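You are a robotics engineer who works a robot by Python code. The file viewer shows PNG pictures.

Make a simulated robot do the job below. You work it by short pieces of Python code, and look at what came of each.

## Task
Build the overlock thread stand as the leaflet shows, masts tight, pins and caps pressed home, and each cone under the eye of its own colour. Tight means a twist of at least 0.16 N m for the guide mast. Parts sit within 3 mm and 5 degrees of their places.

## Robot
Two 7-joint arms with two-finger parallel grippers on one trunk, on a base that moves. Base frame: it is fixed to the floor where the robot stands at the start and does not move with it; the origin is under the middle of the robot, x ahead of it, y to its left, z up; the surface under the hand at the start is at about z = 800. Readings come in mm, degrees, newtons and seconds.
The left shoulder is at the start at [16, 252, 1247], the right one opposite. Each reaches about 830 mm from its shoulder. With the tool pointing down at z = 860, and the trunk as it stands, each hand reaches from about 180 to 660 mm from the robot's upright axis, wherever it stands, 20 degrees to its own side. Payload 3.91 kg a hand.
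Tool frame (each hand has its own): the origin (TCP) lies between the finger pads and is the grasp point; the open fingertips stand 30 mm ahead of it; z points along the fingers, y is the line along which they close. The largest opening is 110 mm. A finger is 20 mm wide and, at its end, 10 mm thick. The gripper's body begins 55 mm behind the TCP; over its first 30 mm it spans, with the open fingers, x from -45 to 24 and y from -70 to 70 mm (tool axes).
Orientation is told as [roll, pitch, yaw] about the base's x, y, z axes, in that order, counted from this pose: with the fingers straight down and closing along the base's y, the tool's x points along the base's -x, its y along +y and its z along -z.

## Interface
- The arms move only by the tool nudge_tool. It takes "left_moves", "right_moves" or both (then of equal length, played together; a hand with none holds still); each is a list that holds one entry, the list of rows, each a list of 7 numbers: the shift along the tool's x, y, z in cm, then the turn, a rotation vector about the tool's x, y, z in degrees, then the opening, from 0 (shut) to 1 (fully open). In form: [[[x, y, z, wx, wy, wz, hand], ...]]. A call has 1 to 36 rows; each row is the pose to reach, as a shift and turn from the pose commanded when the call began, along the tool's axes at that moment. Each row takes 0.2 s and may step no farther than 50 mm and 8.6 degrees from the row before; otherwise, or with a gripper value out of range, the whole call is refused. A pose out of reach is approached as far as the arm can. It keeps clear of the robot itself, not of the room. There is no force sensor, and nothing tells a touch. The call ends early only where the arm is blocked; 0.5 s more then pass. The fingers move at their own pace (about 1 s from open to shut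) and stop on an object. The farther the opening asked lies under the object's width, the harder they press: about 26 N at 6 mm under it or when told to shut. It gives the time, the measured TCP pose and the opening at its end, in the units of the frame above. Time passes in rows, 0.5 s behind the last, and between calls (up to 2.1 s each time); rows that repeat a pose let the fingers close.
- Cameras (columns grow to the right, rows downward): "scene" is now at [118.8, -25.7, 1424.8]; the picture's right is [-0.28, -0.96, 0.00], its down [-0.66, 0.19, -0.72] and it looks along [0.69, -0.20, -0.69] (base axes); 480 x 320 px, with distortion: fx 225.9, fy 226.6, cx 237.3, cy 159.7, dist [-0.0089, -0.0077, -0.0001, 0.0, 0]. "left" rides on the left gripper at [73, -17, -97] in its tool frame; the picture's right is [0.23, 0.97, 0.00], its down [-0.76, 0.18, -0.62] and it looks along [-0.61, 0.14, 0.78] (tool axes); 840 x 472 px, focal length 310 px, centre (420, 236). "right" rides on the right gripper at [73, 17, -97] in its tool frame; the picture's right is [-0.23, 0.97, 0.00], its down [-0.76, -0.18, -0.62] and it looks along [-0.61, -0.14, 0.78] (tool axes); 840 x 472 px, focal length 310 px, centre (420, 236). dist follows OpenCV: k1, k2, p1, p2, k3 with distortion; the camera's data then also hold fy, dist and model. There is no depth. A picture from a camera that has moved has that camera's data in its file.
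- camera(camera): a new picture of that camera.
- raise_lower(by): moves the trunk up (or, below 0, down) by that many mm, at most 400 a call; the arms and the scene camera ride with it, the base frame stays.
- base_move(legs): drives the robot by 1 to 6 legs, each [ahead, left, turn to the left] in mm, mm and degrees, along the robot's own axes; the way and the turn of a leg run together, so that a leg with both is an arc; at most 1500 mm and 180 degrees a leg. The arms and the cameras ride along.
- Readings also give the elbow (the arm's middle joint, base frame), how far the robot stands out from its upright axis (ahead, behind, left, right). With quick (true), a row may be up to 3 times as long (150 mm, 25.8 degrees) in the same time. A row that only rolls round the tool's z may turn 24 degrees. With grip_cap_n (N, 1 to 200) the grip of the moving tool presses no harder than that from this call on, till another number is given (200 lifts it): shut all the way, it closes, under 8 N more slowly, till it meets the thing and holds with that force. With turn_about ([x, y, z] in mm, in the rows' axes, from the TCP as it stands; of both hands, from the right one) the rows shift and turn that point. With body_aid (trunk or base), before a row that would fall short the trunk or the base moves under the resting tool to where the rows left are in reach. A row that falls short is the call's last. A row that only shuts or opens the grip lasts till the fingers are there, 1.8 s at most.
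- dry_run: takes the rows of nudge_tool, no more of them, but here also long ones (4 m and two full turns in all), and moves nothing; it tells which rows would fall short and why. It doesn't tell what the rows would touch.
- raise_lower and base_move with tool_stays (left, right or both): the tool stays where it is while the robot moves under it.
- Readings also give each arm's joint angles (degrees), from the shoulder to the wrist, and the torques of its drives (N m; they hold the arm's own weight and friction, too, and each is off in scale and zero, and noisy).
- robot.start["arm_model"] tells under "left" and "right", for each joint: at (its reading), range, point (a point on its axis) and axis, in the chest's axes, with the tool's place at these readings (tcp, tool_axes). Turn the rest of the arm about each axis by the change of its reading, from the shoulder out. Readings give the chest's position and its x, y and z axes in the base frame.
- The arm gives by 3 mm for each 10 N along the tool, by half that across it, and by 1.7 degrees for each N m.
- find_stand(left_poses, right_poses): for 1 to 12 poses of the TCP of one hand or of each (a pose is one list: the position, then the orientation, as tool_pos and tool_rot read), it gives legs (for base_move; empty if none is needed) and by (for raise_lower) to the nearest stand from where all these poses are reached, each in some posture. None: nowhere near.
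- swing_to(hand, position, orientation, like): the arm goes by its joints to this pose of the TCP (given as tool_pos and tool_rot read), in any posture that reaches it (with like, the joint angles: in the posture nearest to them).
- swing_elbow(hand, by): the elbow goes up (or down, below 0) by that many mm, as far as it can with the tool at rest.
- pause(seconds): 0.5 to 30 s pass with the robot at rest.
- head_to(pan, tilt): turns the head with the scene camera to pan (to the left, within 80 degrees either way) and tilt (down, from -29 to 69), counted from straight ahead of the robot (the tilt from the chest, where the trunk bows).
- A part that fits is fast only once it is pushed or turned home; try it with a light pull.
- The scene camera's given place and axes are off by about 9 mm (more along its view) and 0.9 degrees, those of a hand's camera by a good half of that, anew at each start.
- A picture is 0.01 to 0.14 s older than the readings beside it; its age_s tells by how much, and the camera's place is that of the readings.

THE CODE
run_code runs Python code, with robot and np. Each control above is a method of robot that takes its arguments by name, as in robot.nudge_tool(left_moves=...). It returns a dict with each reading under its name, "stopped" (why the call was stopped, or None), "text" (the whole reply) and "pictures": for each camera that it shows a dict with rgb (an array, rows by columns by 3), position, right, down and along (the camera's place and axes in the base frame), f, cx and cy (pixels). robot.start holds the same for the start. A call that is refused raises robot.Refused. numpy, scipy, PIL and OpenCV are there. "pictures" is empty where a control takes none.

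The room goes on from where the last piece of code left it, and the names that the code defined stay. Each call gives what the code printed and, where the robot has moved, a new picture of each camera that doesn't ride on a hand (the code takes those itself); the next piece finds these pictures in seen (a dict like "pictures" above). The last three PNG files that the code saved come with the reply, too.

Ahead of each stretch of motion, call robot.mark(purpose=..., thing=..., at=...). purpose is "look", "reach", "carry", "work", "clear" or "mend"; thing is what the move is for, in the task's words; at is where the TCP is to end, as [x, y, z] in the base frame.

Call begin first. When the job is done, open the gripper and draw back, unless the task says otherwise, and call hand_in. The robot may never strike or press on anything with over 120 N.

Request:
begin()

```text
The code runs in /workdir/runs/start0.
time: 0.0
left_tool_pos: [432.6, -4.3, 1147.0]
left_tool_rot: [0.1, 0.0, 0.1]
left_width: 109.9
left_joint angles: [109.0, 11.4, -84.7, 89.5, 98.0, -97.0, 79.0]
left_joint torques: [18.89, 1.75, 5.57, -0.18, 0.27, 0.19, -0.24]
left_elbow: [344.4, 289.6, 1293.9]
right_tool_pos: [467.9, -373.7, 1030.8]
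right_tool_rot: [-0.1, 0.0, 0.1]
right_width: 109.9
right_joint angles: [135.1, -12.7, 144.3, 97.4, -128.7, -48.3, -52.5]
right_joint torques: [18.35, -1.08, -4.73, -4.58, -0.01, -0.13, -0.01]
right_elbow: [299.5, -193.0, 1409.5]
trunk travel left (down, up): [-499.0, 15.0]
robot x, y, heading: [3.0, 1.0, 0.1]
stands out: [522.0, 280.0, 349.0, 444.0]
chest position: [-4.1, -0.2, 1250.4]
chest axes: [[0.9823, 0.0, -0.1875], [0.0, 1.0, 0.0], [0.1875, 0.0, 0.9823]]
head pan, tilt: [-16.3, 43.8]
at 0 s; pictures: scene
```

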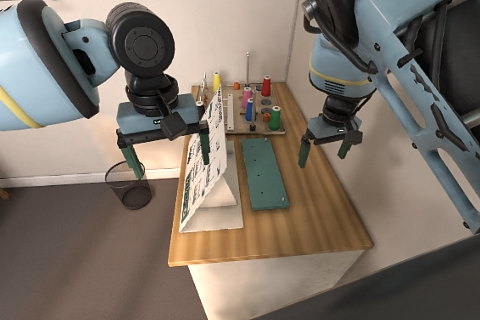

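```python
from PIL import Image
import cv2, json
print(robot.start.keys())
print(robot.start['arm_model'])
def snap(cam,name=None,scale=1):
    r=robot.camera(camera=cam)
    p=r['pictures'][cam]
    im=Image.fromarray(p['rgb'])
    if scale!=1: im=im.resize((int(im.width*scale),int(im.height*scale)),Image.LANCZOS)
    im.save(name or cam+'.png')
    return p
ps=snap('scene',scale=3); pl=snap('left',scale=2); pr=snap('right',scale=2)
for p in (ps,pl,pr): print({k:v for k,v in p.items() if k!='rgb'})
```

```text
dict_keys(['stopped', 'text', 'time', 'left_tool_pos', 'left_tool_rot', 'left_width', 'left_joint angles', 'left_joint torques', 'left_elbow', 'right_tool_pos', 'right_tool_rot', 'right_width', 'right_joint angles', 'right_joint torques', 'right_elbow', 'trunk travel left (down, up)', 'robot x, y, heading', 'stands out', 'chest position', 'chest axes', 'head pan, tilt', 'pictures', 'arm_model'])
{'left': {'at': [108.98, 11.36, -84.65, 89.49, 97.99, -97.01, 79.05], 'range': [[-66.0, 170.0], [-23.0, 147.0], [-147.0, 147.0], [2.0, 144.0], [-164.0, 164.0], [-115.0, 115.0], [-172.0, 172.0]], 'point': [[20.0, 182.0, 0.0], [20.0, 252.0, 0.0], [112.6, 271.7, 31.8], [333.2, 288.3, 110.7], [377.0, 198.7, 135.4], [411.2, -4.9, 167.7], [421.5, -4.8, 113.7]], 'axis': [[0.0, -1.0, 0.0], [-0.3252, 0.0, 0.9457], [-0.9271, -0.197, -0.3188], [0.3411, -0.0913, -0.9356], [-0.1634, 0.9744, -0.1547], [-0.9641, -0.1909, -0.1843], [-0.1876, -0.0007, 0.9822]], 'slides': [False, False, False, False, False, False, False], 'tcp': [446.8, -4.7, -18.9], 'tool_axes': [[-0.9822, -0.0009, -0.1876], [-0.001, 1.0, 0.0006], [0.1876, 0.0007, -0.9822]]}, 'right': {'at': [135.06, -12.69, 144.32, 97.37, -128.73, -48.33, -52.51], 'range': [[-66.0, 170.0], [-23.0, 147.0], [-147.0, 147.0], [2.0, 144.0], [-164.0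, 164.0], [-115.0, 115.0], [-172.0, 172.0]], 'point': [[20.0, -182.0, 0.0], [20.0, -252.0, 0.0], [88.8, -230.1, 68.9], [269.3, -196.0, 215.3], [348.6, -249.8, 178.2], [468.0, -373.6, 59.6], [478.3, -373.6, 5.6]], 'axis': [[0.0, -1.0, 0.0], [0.7078, 0.0, -0.7064], [0.6891, 0.2197, 0.6905], [0.2867, 0.7925, -0.5383], [0.5716, -0.5924, -0.5677], [-0.7791, -0.6089, -0.1491], [0.1878, 0.0001, -0.9822]], 'slides': [False, False, False, False, False, False, False], 'tcp': [503.7, -373.6, -127.0], 'tool_axes': [[-0.9822, -0.0003, -0.1878], [-0.0003, 1.0, 0.0001], [0.1878, 0.0001, -0.9822]]}}
{'position': array([ 118.8,  -25.7, 1424.8]), 'right': array([-0.2804, -0.9599,  0.    ]), 'down': array([-0.6644,  0.1941, -0.7217]), 'along': array([ 0.6928, -0.2024, -0.6922]), 'f': 225.9, 'cx': 237.3, 'cy': 159.7, 'fy': 226.6, 'dist': array([-0.0089, -0.0077, -0.0001,  0.    ,  0.    ]), 'model': 'radial', 'age_s': 0.024}
{'position': array([ 358.9,  -22.3, 1244.8]), 'right': array([-0.2289,  0.9734,  0.0011]), 'down': array([0.7618, 0.1784, 0.6227]), 'along': array([ 0.606 ,  0.1434, -0.7824]), 'f': 309.6, 'cx': 420.0, 'cy': 236.0, 'age_s': 0.018}
{'position': array([ 393.7, -355.5, 1128.4]), 'right': array([ 2.257e-01,  9.742e-01, -1.000e-04]), 'down': array([ 0.7615, -0.1764,  0.6238]), 'along': array([ 0.6077, -0.1409, -0.7816]), 'f': 309.6, 'cx': 420.0, 'cy': 236.0, 'age_s': 0.039}
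at 0 s; pictures: scene.png, left.png, right.png
```

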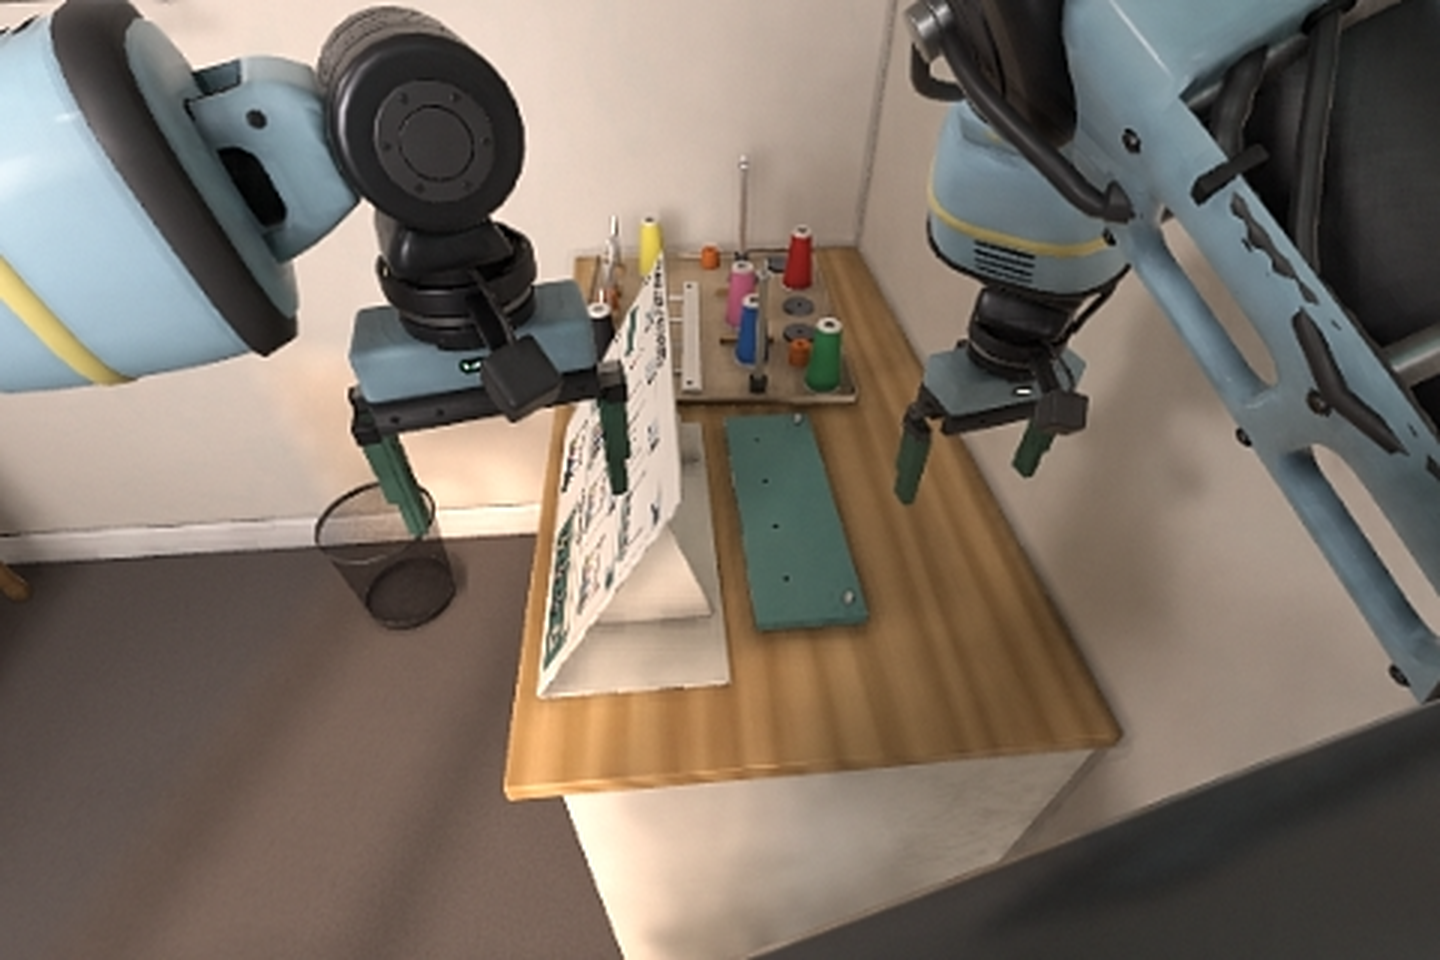

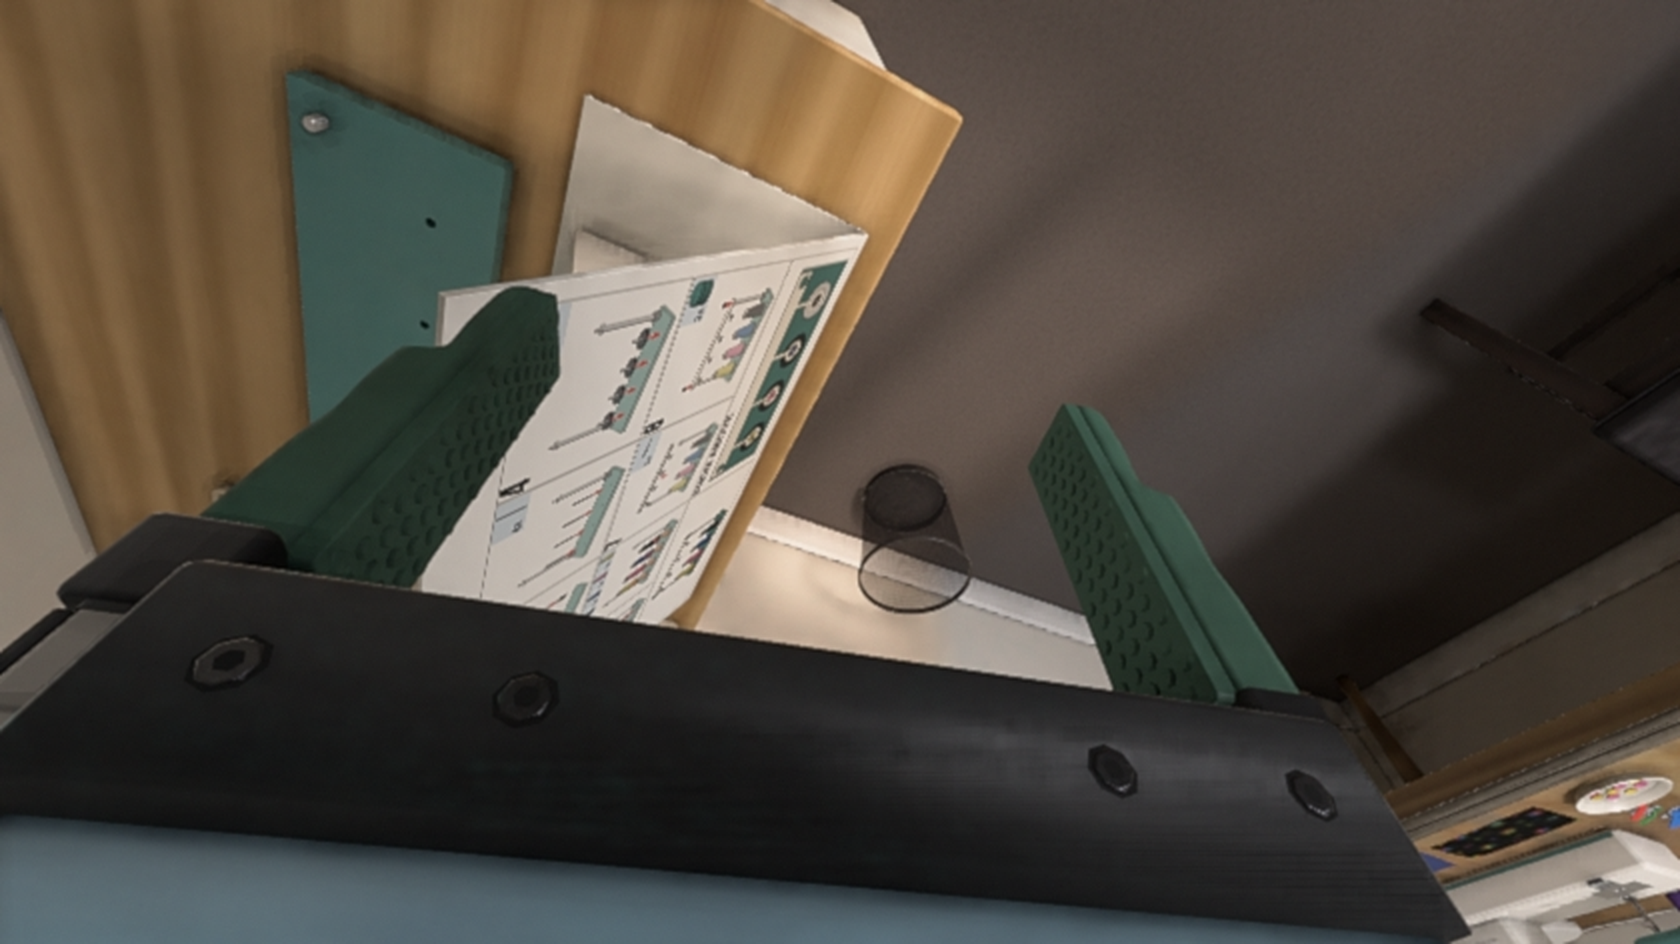

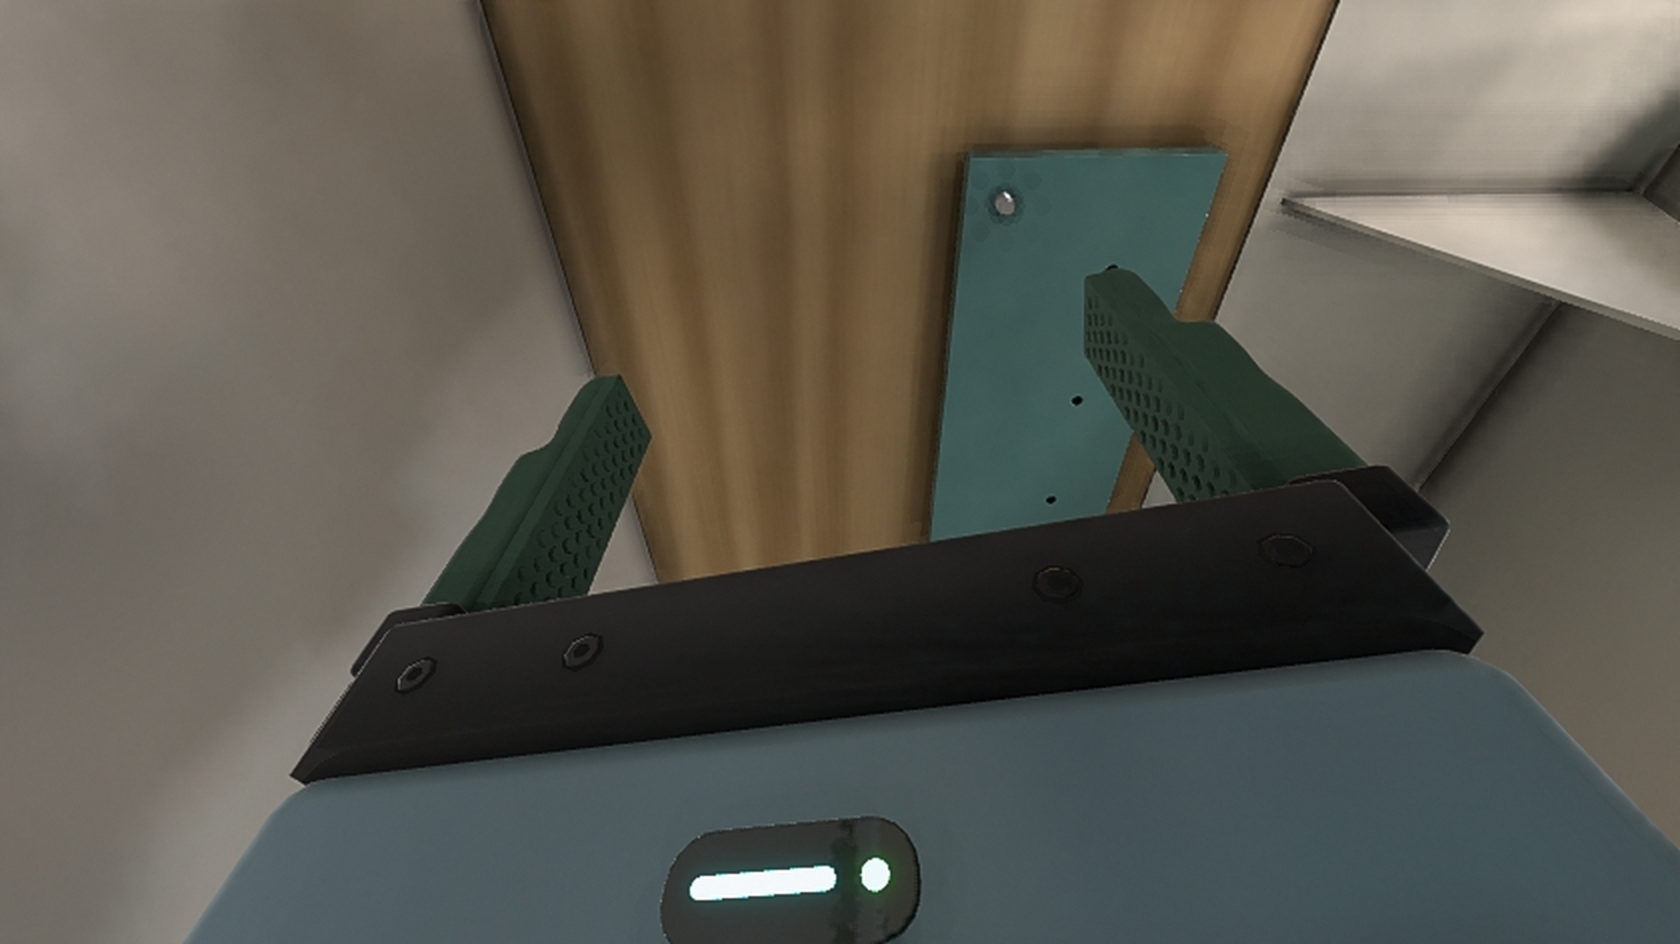

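```python
from scipy.spatial.transform import Rotation as Rot
np.set_printoptions(precision=1,suppress=True,linewidth=150)
def ray(p,u,v):
    fx=p['f']; fy=p.get('fy',fx)
    x=(u-p['cx'])/fx; y=(v-p['cy'])/fy
    if 'dist' in p:
        K=np.array([[fx,0,p['cx']],[0,fy,p['cy']],[0,0,1]])
        x,y=cv2.undistortPoints(np.array([[[u,v]]],float),K,np.array(p['dist'],float))[0,0]
    d=np.array(p['right'])*x+np.array(p['down'])*y+np.array(p['along'])
    return np.array(p['position'],float),d/np.linalg.norm(d)
def onz(p,u,v,z):
    o,d=ray(p,u,v); return o+d*(z-o[2])/d[2]
def proj(p,X):
    X=np.array(X,float)-p['position']
    x=X@p['right'];y=X@p['down'];z=X@p['along']
    x=x/z;y=y/z
    if 'dist' in p:
        r2=x*x+y*y;k=p['dist'];s=1+k[0]*r2+k[1]*r2*r2
        x,y=x*s+2*k[2]*x*y+k[3]*(r2+2*x*x),y*s+k[2]*(r2+2*y*y)+2*k[3]*x*y
    return np.array([p['cx']+p['f']*x,p['cy']+p.get('fy',p['f'])*y])
def tri(obs):
    A=np.zeros((3,3));b=np.zeros(3);rs=[]
    for p,u,v in obs:
        o,d=ray(p,u,v);M=np.eye(3)-np.outer(d,d);A+=M;b+=M@o;rs.append((o,M))
    X=np.linalg.solve(A,b)
    return X,[round(float(np.linalg.norm(M@(X-o))),1) for o,M in rs]
S0,L0,R0=ps,pl,pr
for n,(u,v) in dict(tNL=(507,797),tNR=(1122,738),tFL=(577,257),tFR=(858,247),lfNL=(540,695),lfNR=(728,684),lfFR=(700,423),trayNR=(858,402),trayNL=(680,404),trayFR=(828,250),trayFL=(595,258),bNL=(757,630),bNR=(868,624),bFL=(726,418),bFR=(805,413)).items():
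    print(n,onz(S0,u/3,v/3,800))
for n,(u,v) in dict(bin=(408,595),wall1=(0,562),wall2=(535,535),stool=(15,598),cab=(625,958)).items():
    print(n,onz(S0,u/3,v/3,0))
print(tri([(S0,849/3,596/3),(L0,315/2,122/2),(R0,1004/2,203/2)]))
print(tri([(S0,786/3,578/3),(L0,431/2,222/2),(R0,1112/2,268/2)]))
print(tri([(S0,775/3,526/3),(L0,425/2,324/2),(R0,1077/2,400/2)]))
print(tri([(S0,765/3,481/3),(R0,1051/2,499/2)]))
print(tri([(S0,507/3,790/3),(L0,962/2,118/2)]))
print('leaf top',tri([(S0,680/3,505/3),(L0,440/2,293/2)]))
print('leaf bot',tri([(S0,540/3,695/3),(L0,867/2,233/2)]))
for n,(u,v) in dict(bin=(903,497),chairfoot=(1428,310),stool=(1345,680)).items():
    print(n,onz(L0,u/2,v/2,0))
```

```text
tNL [401.2  83.4 800. ]
tNR [ 291.1 -485.3  800. ]
tFL [1442.2 -127.8  800. ]
tFR [1324.4 -693.5  800. ]
lfNL [493.4  44.3 800. ]
lfNR [ 452.3 -140.1  800. ]
lfFR [ 862.  -224.8  800. ]
trayNR [ 843.3 -467.4  800. ]
trayNL [ 913.9 -208.   800. ]
trayFR [1328.8 -628.1  800. ]
trayFL [1427.5 -162.1  800. ]
bNL [ 504.7 -189.3  800. ]
bNR [ 477.9 -308.   800. ]
bFL [ 862.5 -264.6  800. ]
bFR [ 840.9 -380.5  800. ]
bin [1350.9  432.6    0. ]
wall1 [1777.9 1525.7    0. ]
wall2 [1467.3   96.2    0. ]
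stool [1625.7 1431.1    0. ]
cab [423.7  44.4   0. ]
(array([ 491.6, -297.2,  835.9]), [10.0, 5.8, 5.8])
(array([ 539.3, -245.3,  826.1]), [10.8, 7.3, 6.5])
(array([ 616.5, -261.3,  824.6]), [11.3, 8.4, 6.9])
(array([ 715. , -274.3,  798.4]), [5.3, 5.3])
(array([409.4,  77.2, 793.3]), [6.8, 6.8])
leaf top (array([ 434.7,  -98.2, 1098.2]), [6.3, 6.3])
leaf bot (array([488.4,  35.6, 807.3]), [7.8, 7.8])
bin [1367.5  388.1    0. ]
chairfoot [ 608.5 1323.8    0. ]
stool [1827.5 2146.6    0. ]
at 0 s; pictures: none, as the robot has not moved
```

```python
import inspect
RD=np.diag([-1.,1,-1])
def rpy2R(r): return Rot.from_euler('xyz',r,degrees=True).as_matrix()@RD
def R2rpy(R): return Rot.from_matrix(R@RD.T).as_euler('xyz',degrees=True)
def Rz(a): return Rot.from_euler('z',a,degrees=True).as_matrix()
def Rv(v): return Rot.from_rotvec(v,degrees=True).as_matrix()
TH=-11.3
def T2W(e,n,z): return Rz(TH)@np.array([e,n,z],float)
def W2T(X): return Rz(-TH)@np.array(X,float)
AM=robot.start['arm_model']
def fk(h,q):
    m=AM[h];R=np.eye(3);t=np.zeros(3);pts=[];axs=[]
    for i in range(7):
        p=np.array(m['point'][i]);a=np.array(m['axis'][i]);a=a/np.linalg.norm(a)
        pts.append(R@p+t);axs.append(R@a)
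        Ri=Rv(a*(q[i]-m['at'][i]))
        t=R@(p-Ri@p)+t;R=R@Ri
    return R@np.array(m['tcp'])+t,R@np.array(m['tool_axes']).T,np.array(pts),np.array(axs)
st=robot.start
C=np.array(st['chest axes']).T;cp=np.array(st['chest position'])
for h in('left','right'):
    p,R,pts,ax=fk(h,st[h+'_joint angles'])
    print(C@p+cp,R2rpy(C@R));print((C@pts.T).T+cp)
    p,R,pts,ax=fk(h,[0]*7);print('zero',p,pts,np.round(ax,2).tolist())
def P(e,n,z,yaw,pitch=0): return list(map(float,T2W(e,n,z)))+[0,pitch,yaw]
for args in [dict(left_poses=[P(1350,-200,900,-60)]),dict(right_poses=[P(1350,-200,900,-60)]),dict(right_poses=[P(1000,-200,900,-11)]),dict(right_poses=[P(577,-135,860,-11),P(1000,-200,900,-11)]),dict(right_poses=[P(577,-135,860,-11),P(1350,-200,900,-11)]),dict(left_poses=[P(577,-135,860,-101),P(1350,-200,900,-101)])]:
    try: print(robot.find_stand(**args)['text'])
    except Exception as ex: print('ERR',ex)
```

```text
[ 431.4   -4.5 1147.9] [ 0.1 -0.   0. ]
[[  15.5  181.8 1246.7]
 [  15.5  251.8 1246.7]
 [ 112.5  271.6 1260.6]
 [ 343.9  288.3 1296.8]
 [ 391.6  198.7 1312.7]
 [ 431.4   -4.8 1337.9]
 [ 431.4   -4.7 1282.9]]
zero [  19.9  252.2 -830. ] [[  20.   182.     0. ]
 [  20.   252.     0. ]
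 [  20.   252.   -99.9]
 [  50.   252.1 -332.8]
 [  20.   252.1 -431.1]
 [  20.   252.2 -640.1]
 [  19.9  252.2 -695. ]] [[0.0, -1.0, 0.0], [1.0, 0.0, -0.0], [0.0, -0.0, 1.0], [-0.0, -1.0, -0.0], [0.0, -0.0, 1.0], [-0.0, -1.0, -0.0], [-0.0, 0.0, 1.0]]
[ 466.9 -374.  1031.5] [-0.  -0.1 -0. ]
[[  15.5 -182.2 1246.7]
 [  15.5 -252.2 1246.7]
 [  96.  -230.3 1301.5]
 [ 300.7 -196.2 1411.6]
 [ 371.6 -250.  1360.3]
 [ 466.7 -373.9 1221.5]
 [ 466.7 -373.9 1166.5]]
zero [  19.9 -252.1 -829.9] [[  20.  -182.     0. ]
 [  20.  -252.     0. ]
 [  20.  -252.   -99.8]
 [  50.  -252.  -332.8]
 [  19.9 -252.1 -431. ]
 [  19.9 -252.1 -640. ]
 [  19.9 -252.1 -694.9]] [[0.0, -1.0, 0.0], [-1.0, 0.0, 0.0], [-0.0, 0.0, -1.0], [-0.0, -1.0, -0.0], [-0.0, 0.0, -1.0], [-0.0, -1.0, -0.0], [0.0, -0.0, -1.0]]
legs: [[975.0, 225.0, 0.0], [0.0, 0.0, -90.0]]
by: -200.0
legs: [[975.0, 225.0, 0.0]]
by: -100.0
legs: [[600.0, 300.0, 0.0]]
by: -200.0
legs: [[600.0, 300.0, 0.0]]
by: -200.0
legs: [[975.0, 225.0, 0.0], [0.0, 0.0, -15.0]]
by: -200.0
legs: None
by: None
at 0 s; pictures: scene
```

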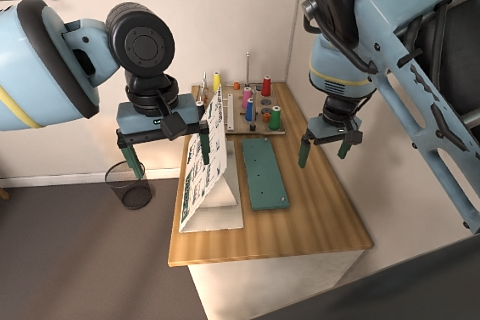

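```python
from scipy.spatial.transform import Slerp
last=robot.start
def upd(r):
    global last
    last=r; return r
def pose(h): return np.array(last[h+'_tool_pos'],float),rpy2R(last[h+'_tool_rot'])
def show(r=None):
    r=r or last
    print('t',r['time'],'stopped',r['stopped'],'base',r['robot x, y, heading'],'chest',r['chest position'],'pitch',round(np.degrees(np.arcsin(-r['chest axes'][0][2])),1),'out',r['stands out'])
    for h in('left','right'):
        print(' ',h,r[h+'_tool_pos'],r[h+'_tool_rot'],'T',W2T(r[h+'_tool_pos']),'w',r[h+'_width'],'q',r[h+'_joint angles'],'elbT',W2T(r[h+'_elbow']))
grip={'left':1.0,'right':1.0}
def plan(h,wps,vmax=40,wmax=7.5,blend=40,start=None,ease=True):
    """wps: list of (pos,R,open or None); returns samples"""
    p0,R0=start or pose(h)
    Ps=[p0];Rs=[R0];Gs=[grip[h]]
    for w in wps:
        Ps.append(np.array(w[0],float));Rs.append(Rs[-1] if w[1] is None else w[1]);Gs.append(Gs[-1] if len(w)<3 or w[2] is None else w[2])
    Ps=np.array(Ps)
    T=[0]
    for i in range(1,len(Ps)):
        a=np.degrees(Rot.from_matrix(Rs[i-1].T@Rs[i]).magnitude())
        v=wps[i-1][3] if len(wps[i-1])>3 else vmax
        T.append(T[-1]+max(np.linalg.norm(Ps[i]-Ps[i-1])/v,a/wmax,1e-3))
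    T=np.array(T);tot=T[-1]
    n=int(np.ceil(tot+(1.5 if ease else 0)-1e-6));n=max(n,1)
    w=np.ones(n)
    if ease and n>=3: w[0]=.5;w[-1]=.35
    if ease and n>=6: w[0]=.4;w[1]=.85;w[-2]=.75
    ts=np.cumsum(w)/w.sum()*tot
    sl=Slerp(T,Rot.from_matrix(Rs))
    out=[]
    for t in ts:
        t=min(t,tot)
        out.append((np.array([np.interp(t,T,Ps[:,k]) for k in range(3)]),sl(t).as_matrix(),float(np.interp(t,T,Gs))))
    return out
def torows(base,S):
    p0,R0=base
    return [[*map(float,R0.T@(p-p0)/10),*map(float,Rot.from_matrix(R0.T@R).as_rotvec(degrees=True)),float(np.clip(g,0,1))] for p,R,g in S]
def play(left=None,right=None,dry=False,**kw):
    S={k:list(v) for k,v in(('left',left),('right',right)) if v}
    n=max(len(v) for v in S.values())
    for k in S: S[k]+= [S[k][-1]]*(n-len(S[k]))
    base={k:pose(k) for k in S}
    if dry:
        idx=sorted(set(np.linspace(0,n-1,min(n,36)).round().astype(int)))
        r=robot.dry_run(**{k+'_moves':[torows(base[k],[S[k][i] for i in idx])] for k in S});print(r['text'][:900]);return r
    nch=int(np.ceil(n/36));sz=int(np.ceil(n/nch))
    for i in range(0,n,sz):
        r=upd(robot.nudge_tool(**{k+'_moves':[torows(base[k],S[k][i:i+sz])] for k in S},**kw))
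        for k in S:
            e=S[k][i:i+sz][-1];base[k]=(e[0],e[1]);grip[k]=e[2]
        if r['stopped']: print('STOPPED',r['stopped']);break
    return r
def Rt(yaw,tilt=0,roll=0): # tilt>0: fingers point ahead (away from the camera side)
    return Rz(yaw)@Rv([0,-tilt,0])@Rv([roll,0,0])@RD
def mark(purpose,thing,at): robot.mark(purpose=purpose,thing=thing,at=[float(round(x,1)) for x in at])
print(Rt(0,25))
Ls=plan('left',[([430,140,1185],Rt(0,28))])
Rs_=plan('right',[([460,-350,1120],Rt(0,8)),([430,-140,1185],Rt(0,28))])
play(Ls,Rs_,dry=True)
print([W2T(s[0]) for s in Rs_])
```

```text
[[-0.9  0.   0.4]
 [ 0.   1.   0. ]
 [-0.4  0.  -0.9]]
right hand would fall short: row 3, 4, 5, 6, 7, 8, 9, 10 (row 3: the arm would meet the robot's body; short by 37.0 mm and 3.0 degrees; another posture of the arm reaches the last pose; with body_aid the robot looks for a place from which the rows are in reach)
[array([ 530. , -271.2, 1045.3]), array([ 525.8, -263.7, 1076.1]), array([ 520.7, -254.9, 1112.4]), array([ 510.2, -226.2, 1128.7]), array([ 498.2, -192.3, 1139.8]), array([ 486.2, -158.3, 1150.8]), array([ 474.3, -124.3, 1161.8]), array([ 462.3,  -90.4, 1172.9]), array([ 453.3,  -64.9, 1181.1]), array([ 449.1,  -53. , 1185. ])]
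at 0 s; pictures: scene
```

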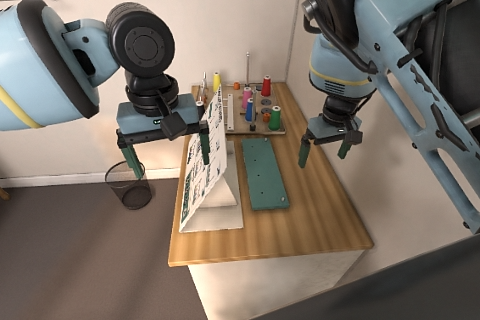

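```python
from scipy.optimize import least_squares
def chest(r=None):
    r=r or last
    return np.array(r['chest position'],float),np.array(r['chest axes'],float).T
def ik(h,p,R,q0,ch=None,wq=0.02):
    cp,C=ch or chest()
    pl=C.T@(np.array(p)-cp);Rl=C.T@R
    rg=np.array(AM[h]['range'])
    def f(q):
        a,B,_,_=fk(h,q)
        return np.r_[a-pl,3*Rot.from_matrix(Rl.T@B).as_rotvec(degrees=True),wq*(q-q0)]
    s=least_squares(f,np.clip(q0,rg[:,0]+3,rg[:,1]-3),bounds=(rg[:,0]+2,rg[:,1]-2))
    return s.x,np.linalg.norm(s.fun[:6]),(C@fk(h,s.x)[2].T).T+cp
for tgt,R in [([468,-374,1170],Rt(0,0)),([520,-374,1170],Rt(0,0)),([540,-374,1170],Rt(0,28)),([480,-440,1170],Rt(0,0)),([540,-300,1170],Rt(0,28)),([560,-200,1170],Rt(0,28))]:
    print(tgt);play(right=plan('right',[(tgt,R)]),dry=True)
for q0 in ([60,30,-60,100,60,-80,40],[90,20,-80,90,90,-90,70]):
    print(ik('right',[430,-140,1185],Rt(0,28),np.array(q0,float)))
```

```text
[468, -374, 1170]
every row is in reach
[520, -374, 1170]
every row is in reach
[540, -374, 1170]
every row is in reach
[480, -440, 1170]
every row is in reach
[540, -300, 1170]
right hand would fall short: row 2, 3, 4, 5, 6 (row 2: the arm would meet the robot's body; short by 7.0 mm and 1.0 degrees; another posture of the arm reaches the last pose; with body_aid the robot looks for a place from which the rows are in reach)
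[560, -200, 1170]
right hand would fall short: row 2, 3, 4, 5, 6, 7, 8 (row 2: the arm would meet the robot's body; short by 17.0 mm and 2.0 degrees; another posture of the arm reaches the last pose; with body_aid the robot looks for a place from which the rows are in reach)
(array([  90.7,   33. ,  -58. ,  122.7,   66.7, -113. ,   76. ]), np.float64(0.011460599520875199), array([[  15.5, -182.2, 1246.7],
       [  15.5, -252.2, 1246.7],
       [  97.9, -306.6, 1232. ],
       [ 306.8, -412.1, 1211. ],
       [ 337.9, -326.5, 1258.7],
       [ 340.8, -140. , 1352.7],
       [ 366.6, -140. , 1304.2]]))
(array([ 105.1,   38.2,  -74.5,  122.7,   74.5, -100.1,   80.7]), np.float64(0.006833077761477073), array([[  15.5, -182.2, 1246.7],
       [  15.5, -252.2, 1246.7],
       [  93.8, -313.9, 1252.5],
       [ 293.7, -435.1, 1275.6],
       [ 328.5, -342.9, 1304.8],
       [ 340.8, -140. , 1352.7],
       [ 366.6, -140. , 1304.2]]))
at 0 s; pictures: scene
```

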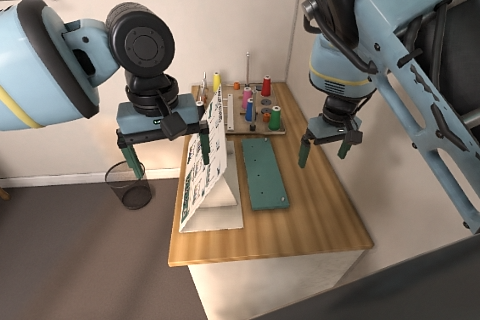

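```python
mark('look','leaflet',[460,130,1170])
Ls=plan('left',[([460,130,1170],Rt(0,28))])
Rs_=plan('right',[([475,-374,1170],Rt(0,0))])
play(Ls,Rs_,dry=True)
show(play(Ls,Rs_))
mark('look','leaflet',[560,350,1170])
show(upd(robot.base_move(legs=[[40,520,-25]])))
```

```text
every row is in reach
t 1.7 stopped None base [3.0, 1.0, 0.1] chest [-4.8, 0.4, 1251.4] pitch 10.5 out [528.0, 280.0, 491.0, 445.0]
  left [459.4, 129.7, 1172.5] [0.1, -28.0, -0.2] T [ 425.1  217.2 1172.5] w 109.9 q [111.8, 36.8, -86.3, 116.9, 75.3, -90.3, 79.5] elbT [ 208.9  474.6 1306.2]
  right [474.8, -374.9, 1171.3] [-0.1, 0.0, 0.1] T [ 539.1 -274.6 1171.3] w 109.9 q [146.9, -14.9, 139.2, 91.6, -139.4, -65.3, -44.7] elbT [ 289.6 -130.9 1468. ]
t 6.9 stopped None base [154.6, 495.6, -25.4] chest [148.6, 500.5, 1252.0] pitch 10.5 out [528.0, 280.0, 490.0, 445.0]
  left [625.0, 418.9, 1173.6] [0.1, -28.0, -25.6] T [ 530.8  533.2 1173.6] w 109.9 q [111.8, 36.6, -86.3, 116.8, 75.3, -90.4, 79.5] elbT [ 443.7  860.8 1306.1]
  right [421.2, -45.0, 1171.2] [0.0, 0.0, -25.4] T [ 421.9   38.4 1171.2] w 109.9 q [146.9, -14.8, 139.2, 91.5, -139.3, -65.2, -44.7] elbT [ 255.5  275.2 1468.5]
at 7 s; pictures: scene
```

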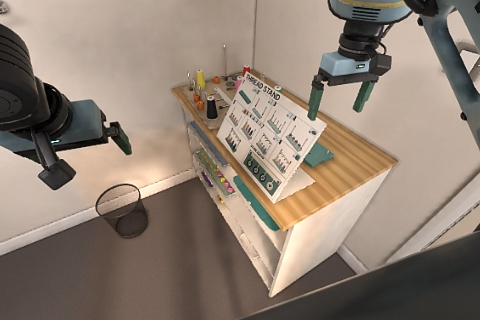

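```python
def leg_to(x,y,hd,cur=None):
    x0,y0,h0=cur or last['robot x, y, heading']
    th=hd-h0;d=Rz(-h0-th/2)@np.array([x-x0,y-y0,0])
    s=np.sinc(np.radians(th)/2/np.pi)
    return [float(d[0]/s),float(d[1]/s),float(th)]
S1=snap('scene','s.png',3)
def leg_path(leg,cur=None,n=6):
    x0,y0,h0=cur or last['robot x, y, heading'];o=[]
    for t in np.linspace(0,1,n):
        th=leg[2]*t;d=Rz(h0+th/2)@np.array([leg[0]*t,leg[1]*t,0])*np.sinc(np.radians(th)/2/np.pi)
        o.append((x0+d[0],y0+d[1],h0+th))
    return o
g=T2W(690,660,0);lg=leg_to(g[0],g[1],-101.3);print(lg)
for x,y,h in leg_path(lg): print(W2T([x,y,0]),h,'rh',W2T(np.array([x,y,0])+Rz(h)@[472,-375,0]),'lh',W2T(np.array([x,y,0])+Rz(h)@[457,129,0]))
mark('look','leaflet',T2W(820,200,1172))
show(upd(robot.base_move(legs=[lg])))
S2=snap('scene','s.png',3);L2=snap('left','l.png',2)
```

```text
[298.873943819674, 634.9256744126297, -75.9]
[ 54.5 516.3   0. ] -25.4 rh [420.9  37.6   0. ] lh [529.1 530.1   0. ]
[156.7 611.9   0. ] -40.58 rh [385.  54.   0.] lh [618.4 500.9   0. ]
[280.3 677.4   0. ] -55.760000000000005 rh [354.5  79.2   0. ] lh [696.8 449.4   0. ]
[416.8 708.3   0. ] -70.94000000000001 rh [331.8 111.5   0. ] lh [759.1 379.2   0. ]
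[556.6 702.4   0. ] -86.12 rh [318.3 148.6   0. ] lh [800.8 295.1   0. ]
[690. 660.   0.] -101.30000000000001 rh [315. 188.   0.] lh [819. 203.   0.]
t 13.1 stopped None base [809.8, 503.8, -103.7] chest [810.3, 504.8, 1251.6] pitch 10.5 out [528.0, 280.0, 489.0, 445.0]
  left [827.5, 24.3, 1172.6] [0.2, -28.0, -104.0] T [ 806.7  186.  1172.6] w 109.9 q [111.8, 36.6, -86.3, 116.8, 75.3, -90.4, 79.5] elbT [1110.3  339.9 1304.7]
  right [332.8, 129.3, 1170.0] [0.1, -0.1, -103.8] T [ 301.  192. 1170.] w 109.9 q [146.9, -14.8, 139.2, 91.5, -139.3, -65.2, -44.7] elbT [ 500.3  401.2 1468.1]
at 13 s; pictures: scene, s.png, l.png
```

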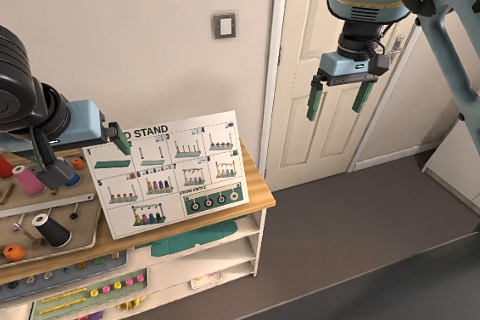

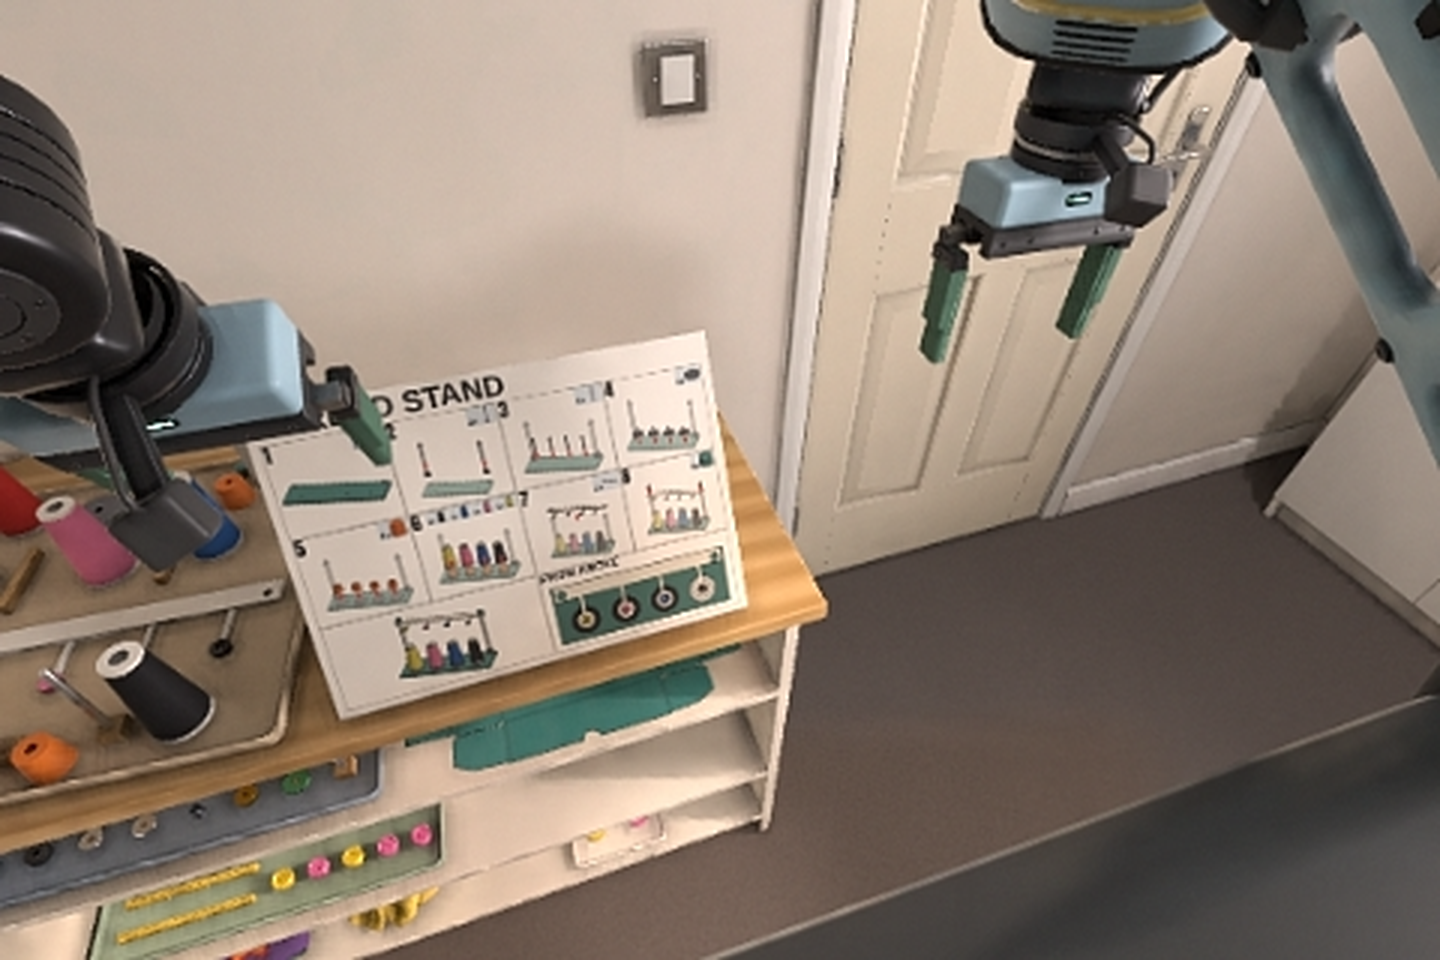

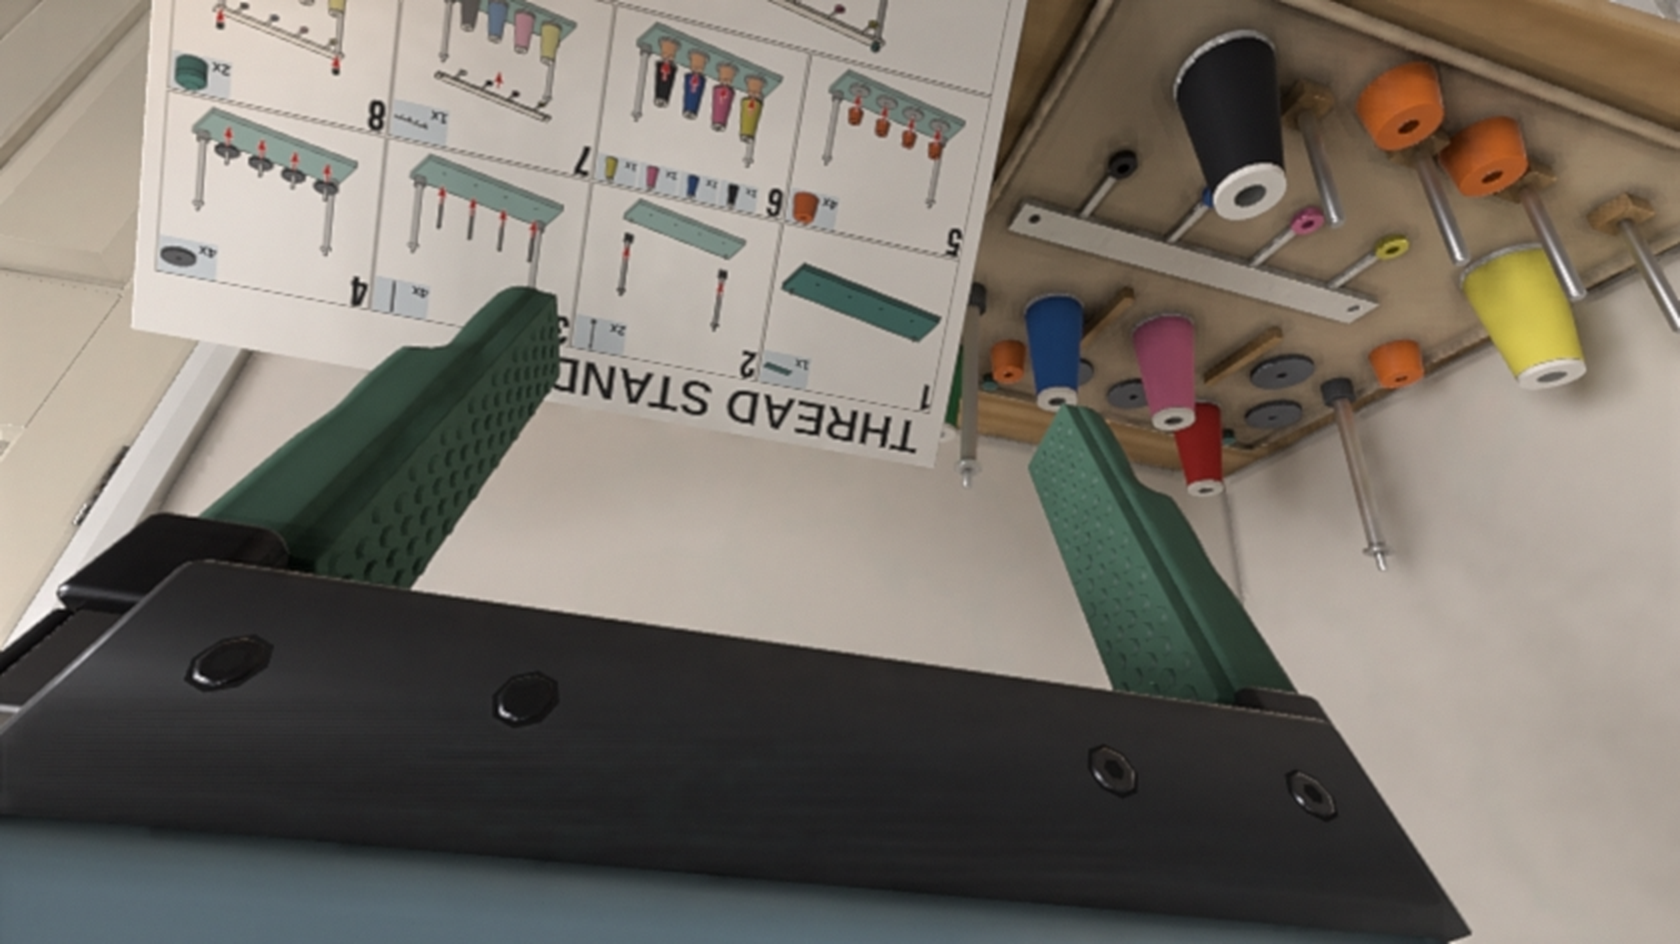

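```python
def crop(p,box,name,s=4,rot=0):
    im=Image.fromarray(p['rgb']).crop(box);im=im.resize((im.width*s,im.height*s),Image.BICUBIC)
    if rot: im=im.rotate(rot,expand=True)
    im.save(name)
crop(L2,(50,0,530,240),'a.png',4,180)
tg=T2W(600,230,1130);R=Rt(-101.3,12)
for q0 in ([90,20,-80,90,90,-90,70],[60,30,-60,100,60,-80,40]):
    q,er,pts=ik('right',tg,R,np.array(q0,float));print(q,er,W2T(pts[3]))
# check the joint-space path
qa=np.array(last['right_joint angles']);cp,C=chest()
q,er,pts=ik('right',tg,R,np.array([90,20,-80,90,90,-90,70.]))
for t in np.linspace(0,1,9):
    a,B,pp,_=fk('right',qa+(q-qa)*t);print(W2T(C@a+cp),W2T(C@pp[3]+cp))
```

```text
[101.3  27.  -79.  111.   82.8 -98.5  80.2] 0.004554851859030221 [ 305.3  340.5 1258. ]
[  87.    22.4  -62.4  111.    72.8 -113.    76.9] 0.010201036490227309 [ 327.8  337.1 1187.1]
[ 301.3  189.3 1170.9] [ 498.8  400.5 1469. ]
[ 164.3  216.  1226.6] [ 460.   384.3 1456.5]
[  44.7  274.  1343.7] [ 427.   373.2 1441.9]
[   9.   350.1 1518.3] [ 400.8  364.4 1424.7]
[ 108.8  386.4 1691.9] [ 380.5  355.8 1403.6]
[ 316.7  336.1 1762.1] [ 363.6  346.9 1376.7]
[ 527.2  229.9 1654. ] [ 347.2  339.1 1342.8]
[ 631.2  168.  1398.2] [ 328.4  335.7 1302.4]
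[ 600.  230. 1130.] [ 305.3  340.5 1258. ]
at 13 s; pictures: a.png
```

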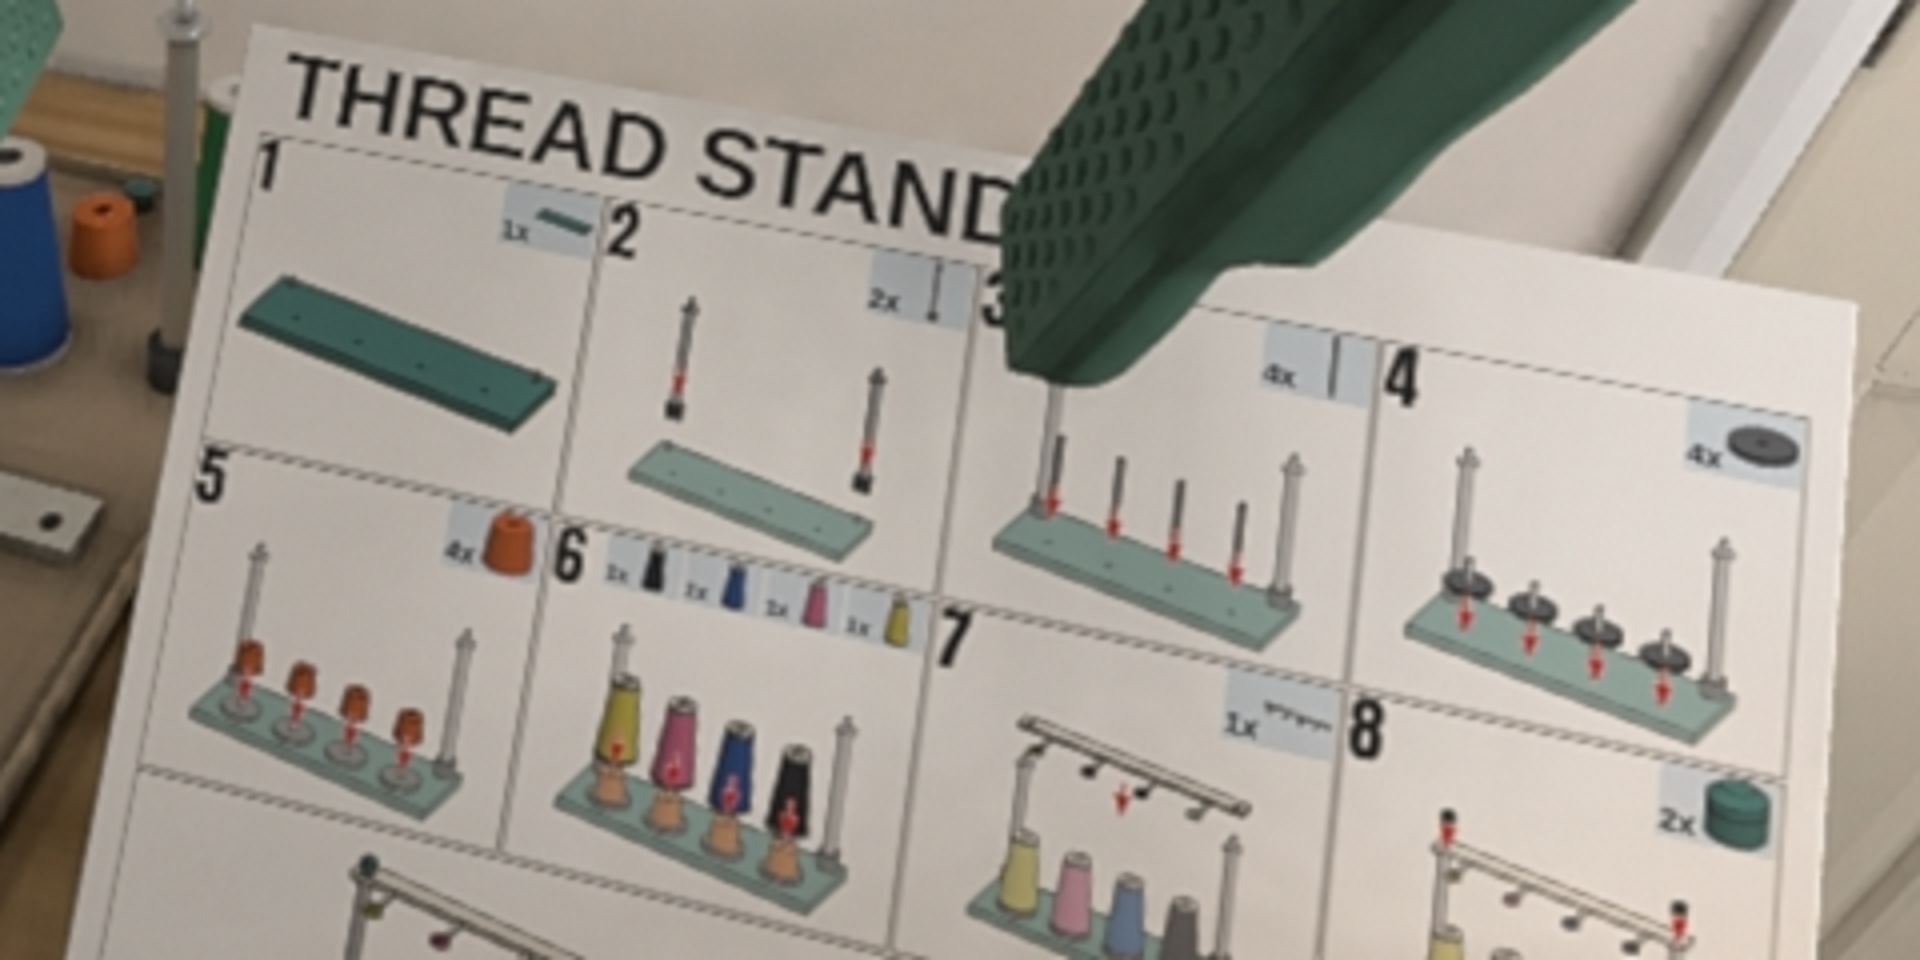

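```python
tg=T2W(600,230,1160);R=Rt(-101.3,10)
q,er,pts=ik('right',tg,R,np.array([100,20,-80,90,90,-90,70.]));print(q,er)
mark('look','leaflet',tg)
try:
    show(upd(robot.swing_to(hand='right',position=list(map(float,tg)),orientation=list(map(float,R2rpy(R))),like=list(map(float,q)))))
    R2=snap('right','r.png',2)
except robot.Refused as ex: print(ex)
```

```text
[107.   26.6 -80.3 108.2  89.6 -98.4  78.9] 0.003555550241658885
it found no way there; nothing moved
at 13 s; pictures: scene
```

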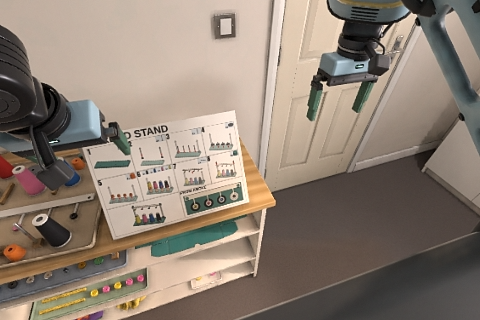

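```python
qa=np.array(last['right_joint angles']);cp,C=chest();qb=q.copy()
def jpath(h,q1,q2,n=11):
    return np.array([C@fk(h,q1+(q2-q1)*t)[0]+cp for t in np.linspace(0,1,n)])
def dev(Pp):
    a,b=Pp[0],Pp[-1];d=b-a;t=np.clip((Pp-a)@d/(d@d),0,1)
    return np.max(np.linalg.norm(Pp-a-t[:,None]*d,axis=1)),min(a[2],b[2])-Pp[:,2].min()
from scipy.optimize import minimize
rg=np.array(AM['right']['range'])
def cost(qm):
    c=0
    for A,B in((qa,qm),(qm,qb)):
        Pp=jpath('right',A,B,9);d,s=dev(Pp)
        c+=np.sum(np.linalg.norm(np.diff(Pp,axis=0),axis=1))+10*max(0,d-130)+20*max(0,s-20)
        T=np.array([W2T(x) for x in Pp])
        c+=10*np.sum(np.maximum(0,np.minimum(np.minimum(T[:,0]-300,200-T[:,1]),1200-T[:,2])))
    return c
s=minimize(cost,np.array([95,15,20,25,-10,-80,10.]),method='Powell',bounds=list(zip(rg[:,0]+12,rg[:,1]-12)),options=dict(maxfev=700))
qm=s.x;print(qm,s.fun)
for A,B in((qa,qm),(qm,qb)):
    Pp=jpath('right',A,B,7);print(dev(Pp),np.array([W2T(x) for x in Pp]))
a,B,pp,_=fk('right',qm);pm=C@a+cp;Rm=C@B;print(pm,R2rpy(Rm))
```

```text
[ 127.3   15.7   49.5   17.1    5.7 -102.4 -130.4] 1291.8811421339688
(np.float64(129.99537437133807), np.float64(0.0)) [[ 301.3  189.3 1170.9]
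 [ 245.8  120.5 1253.4]
 [ 201.3   75.5 1357.4]
 [ 192.    53.6 1456.7]
 [ 222.7   44.4 1521.3]
 [ 275.7   41.7 1533.5]
 [ 324.4   47.7 1497.5]]
(np.float64(133.10497250576287), np.float64(0.0)) [[ 324.4   47.7 1497.5]
 [ 269.8   62.2 1535.5]
 [ 289.6   83.6 1577.4]
 [ 378.3   94.5 1577.3]
 [ 495.3  102.6 1498.2]
 [ 583.3  137.7 1342.1]
 [ 600.   230.  1160. ]]
[ 327.5  -16.8 1497.5] [-67.1 -16.4  35.1]
at 13 s; pictures: none, as the robot has not moved
```

```python
def cost2(qm):
    c=cost(qm)
    for A,B in((qa,qm),(qm,qb)):
        for t in (0.33,0.66,1):
            c+=150*(1+(C@fk('right',A+(B-A)*t)[1])[2,2])
    return c
s=minimize(cost2,np.array([95,15,30,20,-25,-90,15.]),method='L-BFGS-B',bounds=list(zip(rg[:,0]+12,rg[:,1]-12)),options=dict(maxfun=900,eps=0.3))
qm=s.x;print(qm,s.fun)
for A,B in((qa,qm),(qm,qb)):
    Pp=jpath('right',A,B,7);print(dev(Pp),np.array([W2T(x) for x in Pp]))
a,B,pp,_=fk('right',qm);pm=C@a+cp;Rm=C@B;print(pm,R2rpy(Rm))
```

```text
[ 137.6   10.9   40.2   19.2  -13.9 -103.    15. ] 1694.4150148459778
(np.float64(130.1753472194718), np.float64(0.0)) [[ 301.3  189.3 1170.9]
 [ 236.4  132.6 1271.6]
 [ 189.6  103.5 1391.2]
 [ 181.6   95.5 1503.3]
 [ 213.7   93.4 1578.5]
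 [ 266.5   87.8 1598.3]
 [ 313.7   82.4 1564.3]]
(np.float64(131.38268630360784), np.float64(0.0)) [[ 313.7   82.4 1564.3]
 [ 271.4   96.2 1601.1]
 [ 298.4  110.4 1633.1]
 [ 388.6  109.9 1618.3]
 [ 502.5  105.8 1522.9]
 [ 585.9  134.2 1351.5]
 [ 600.   230.  1160. ]]
[ 323.8   19.3 1564.3] [  47.5  -27.7 -139.1]
at 13 s; pictures: none, as the robot has not moved
```

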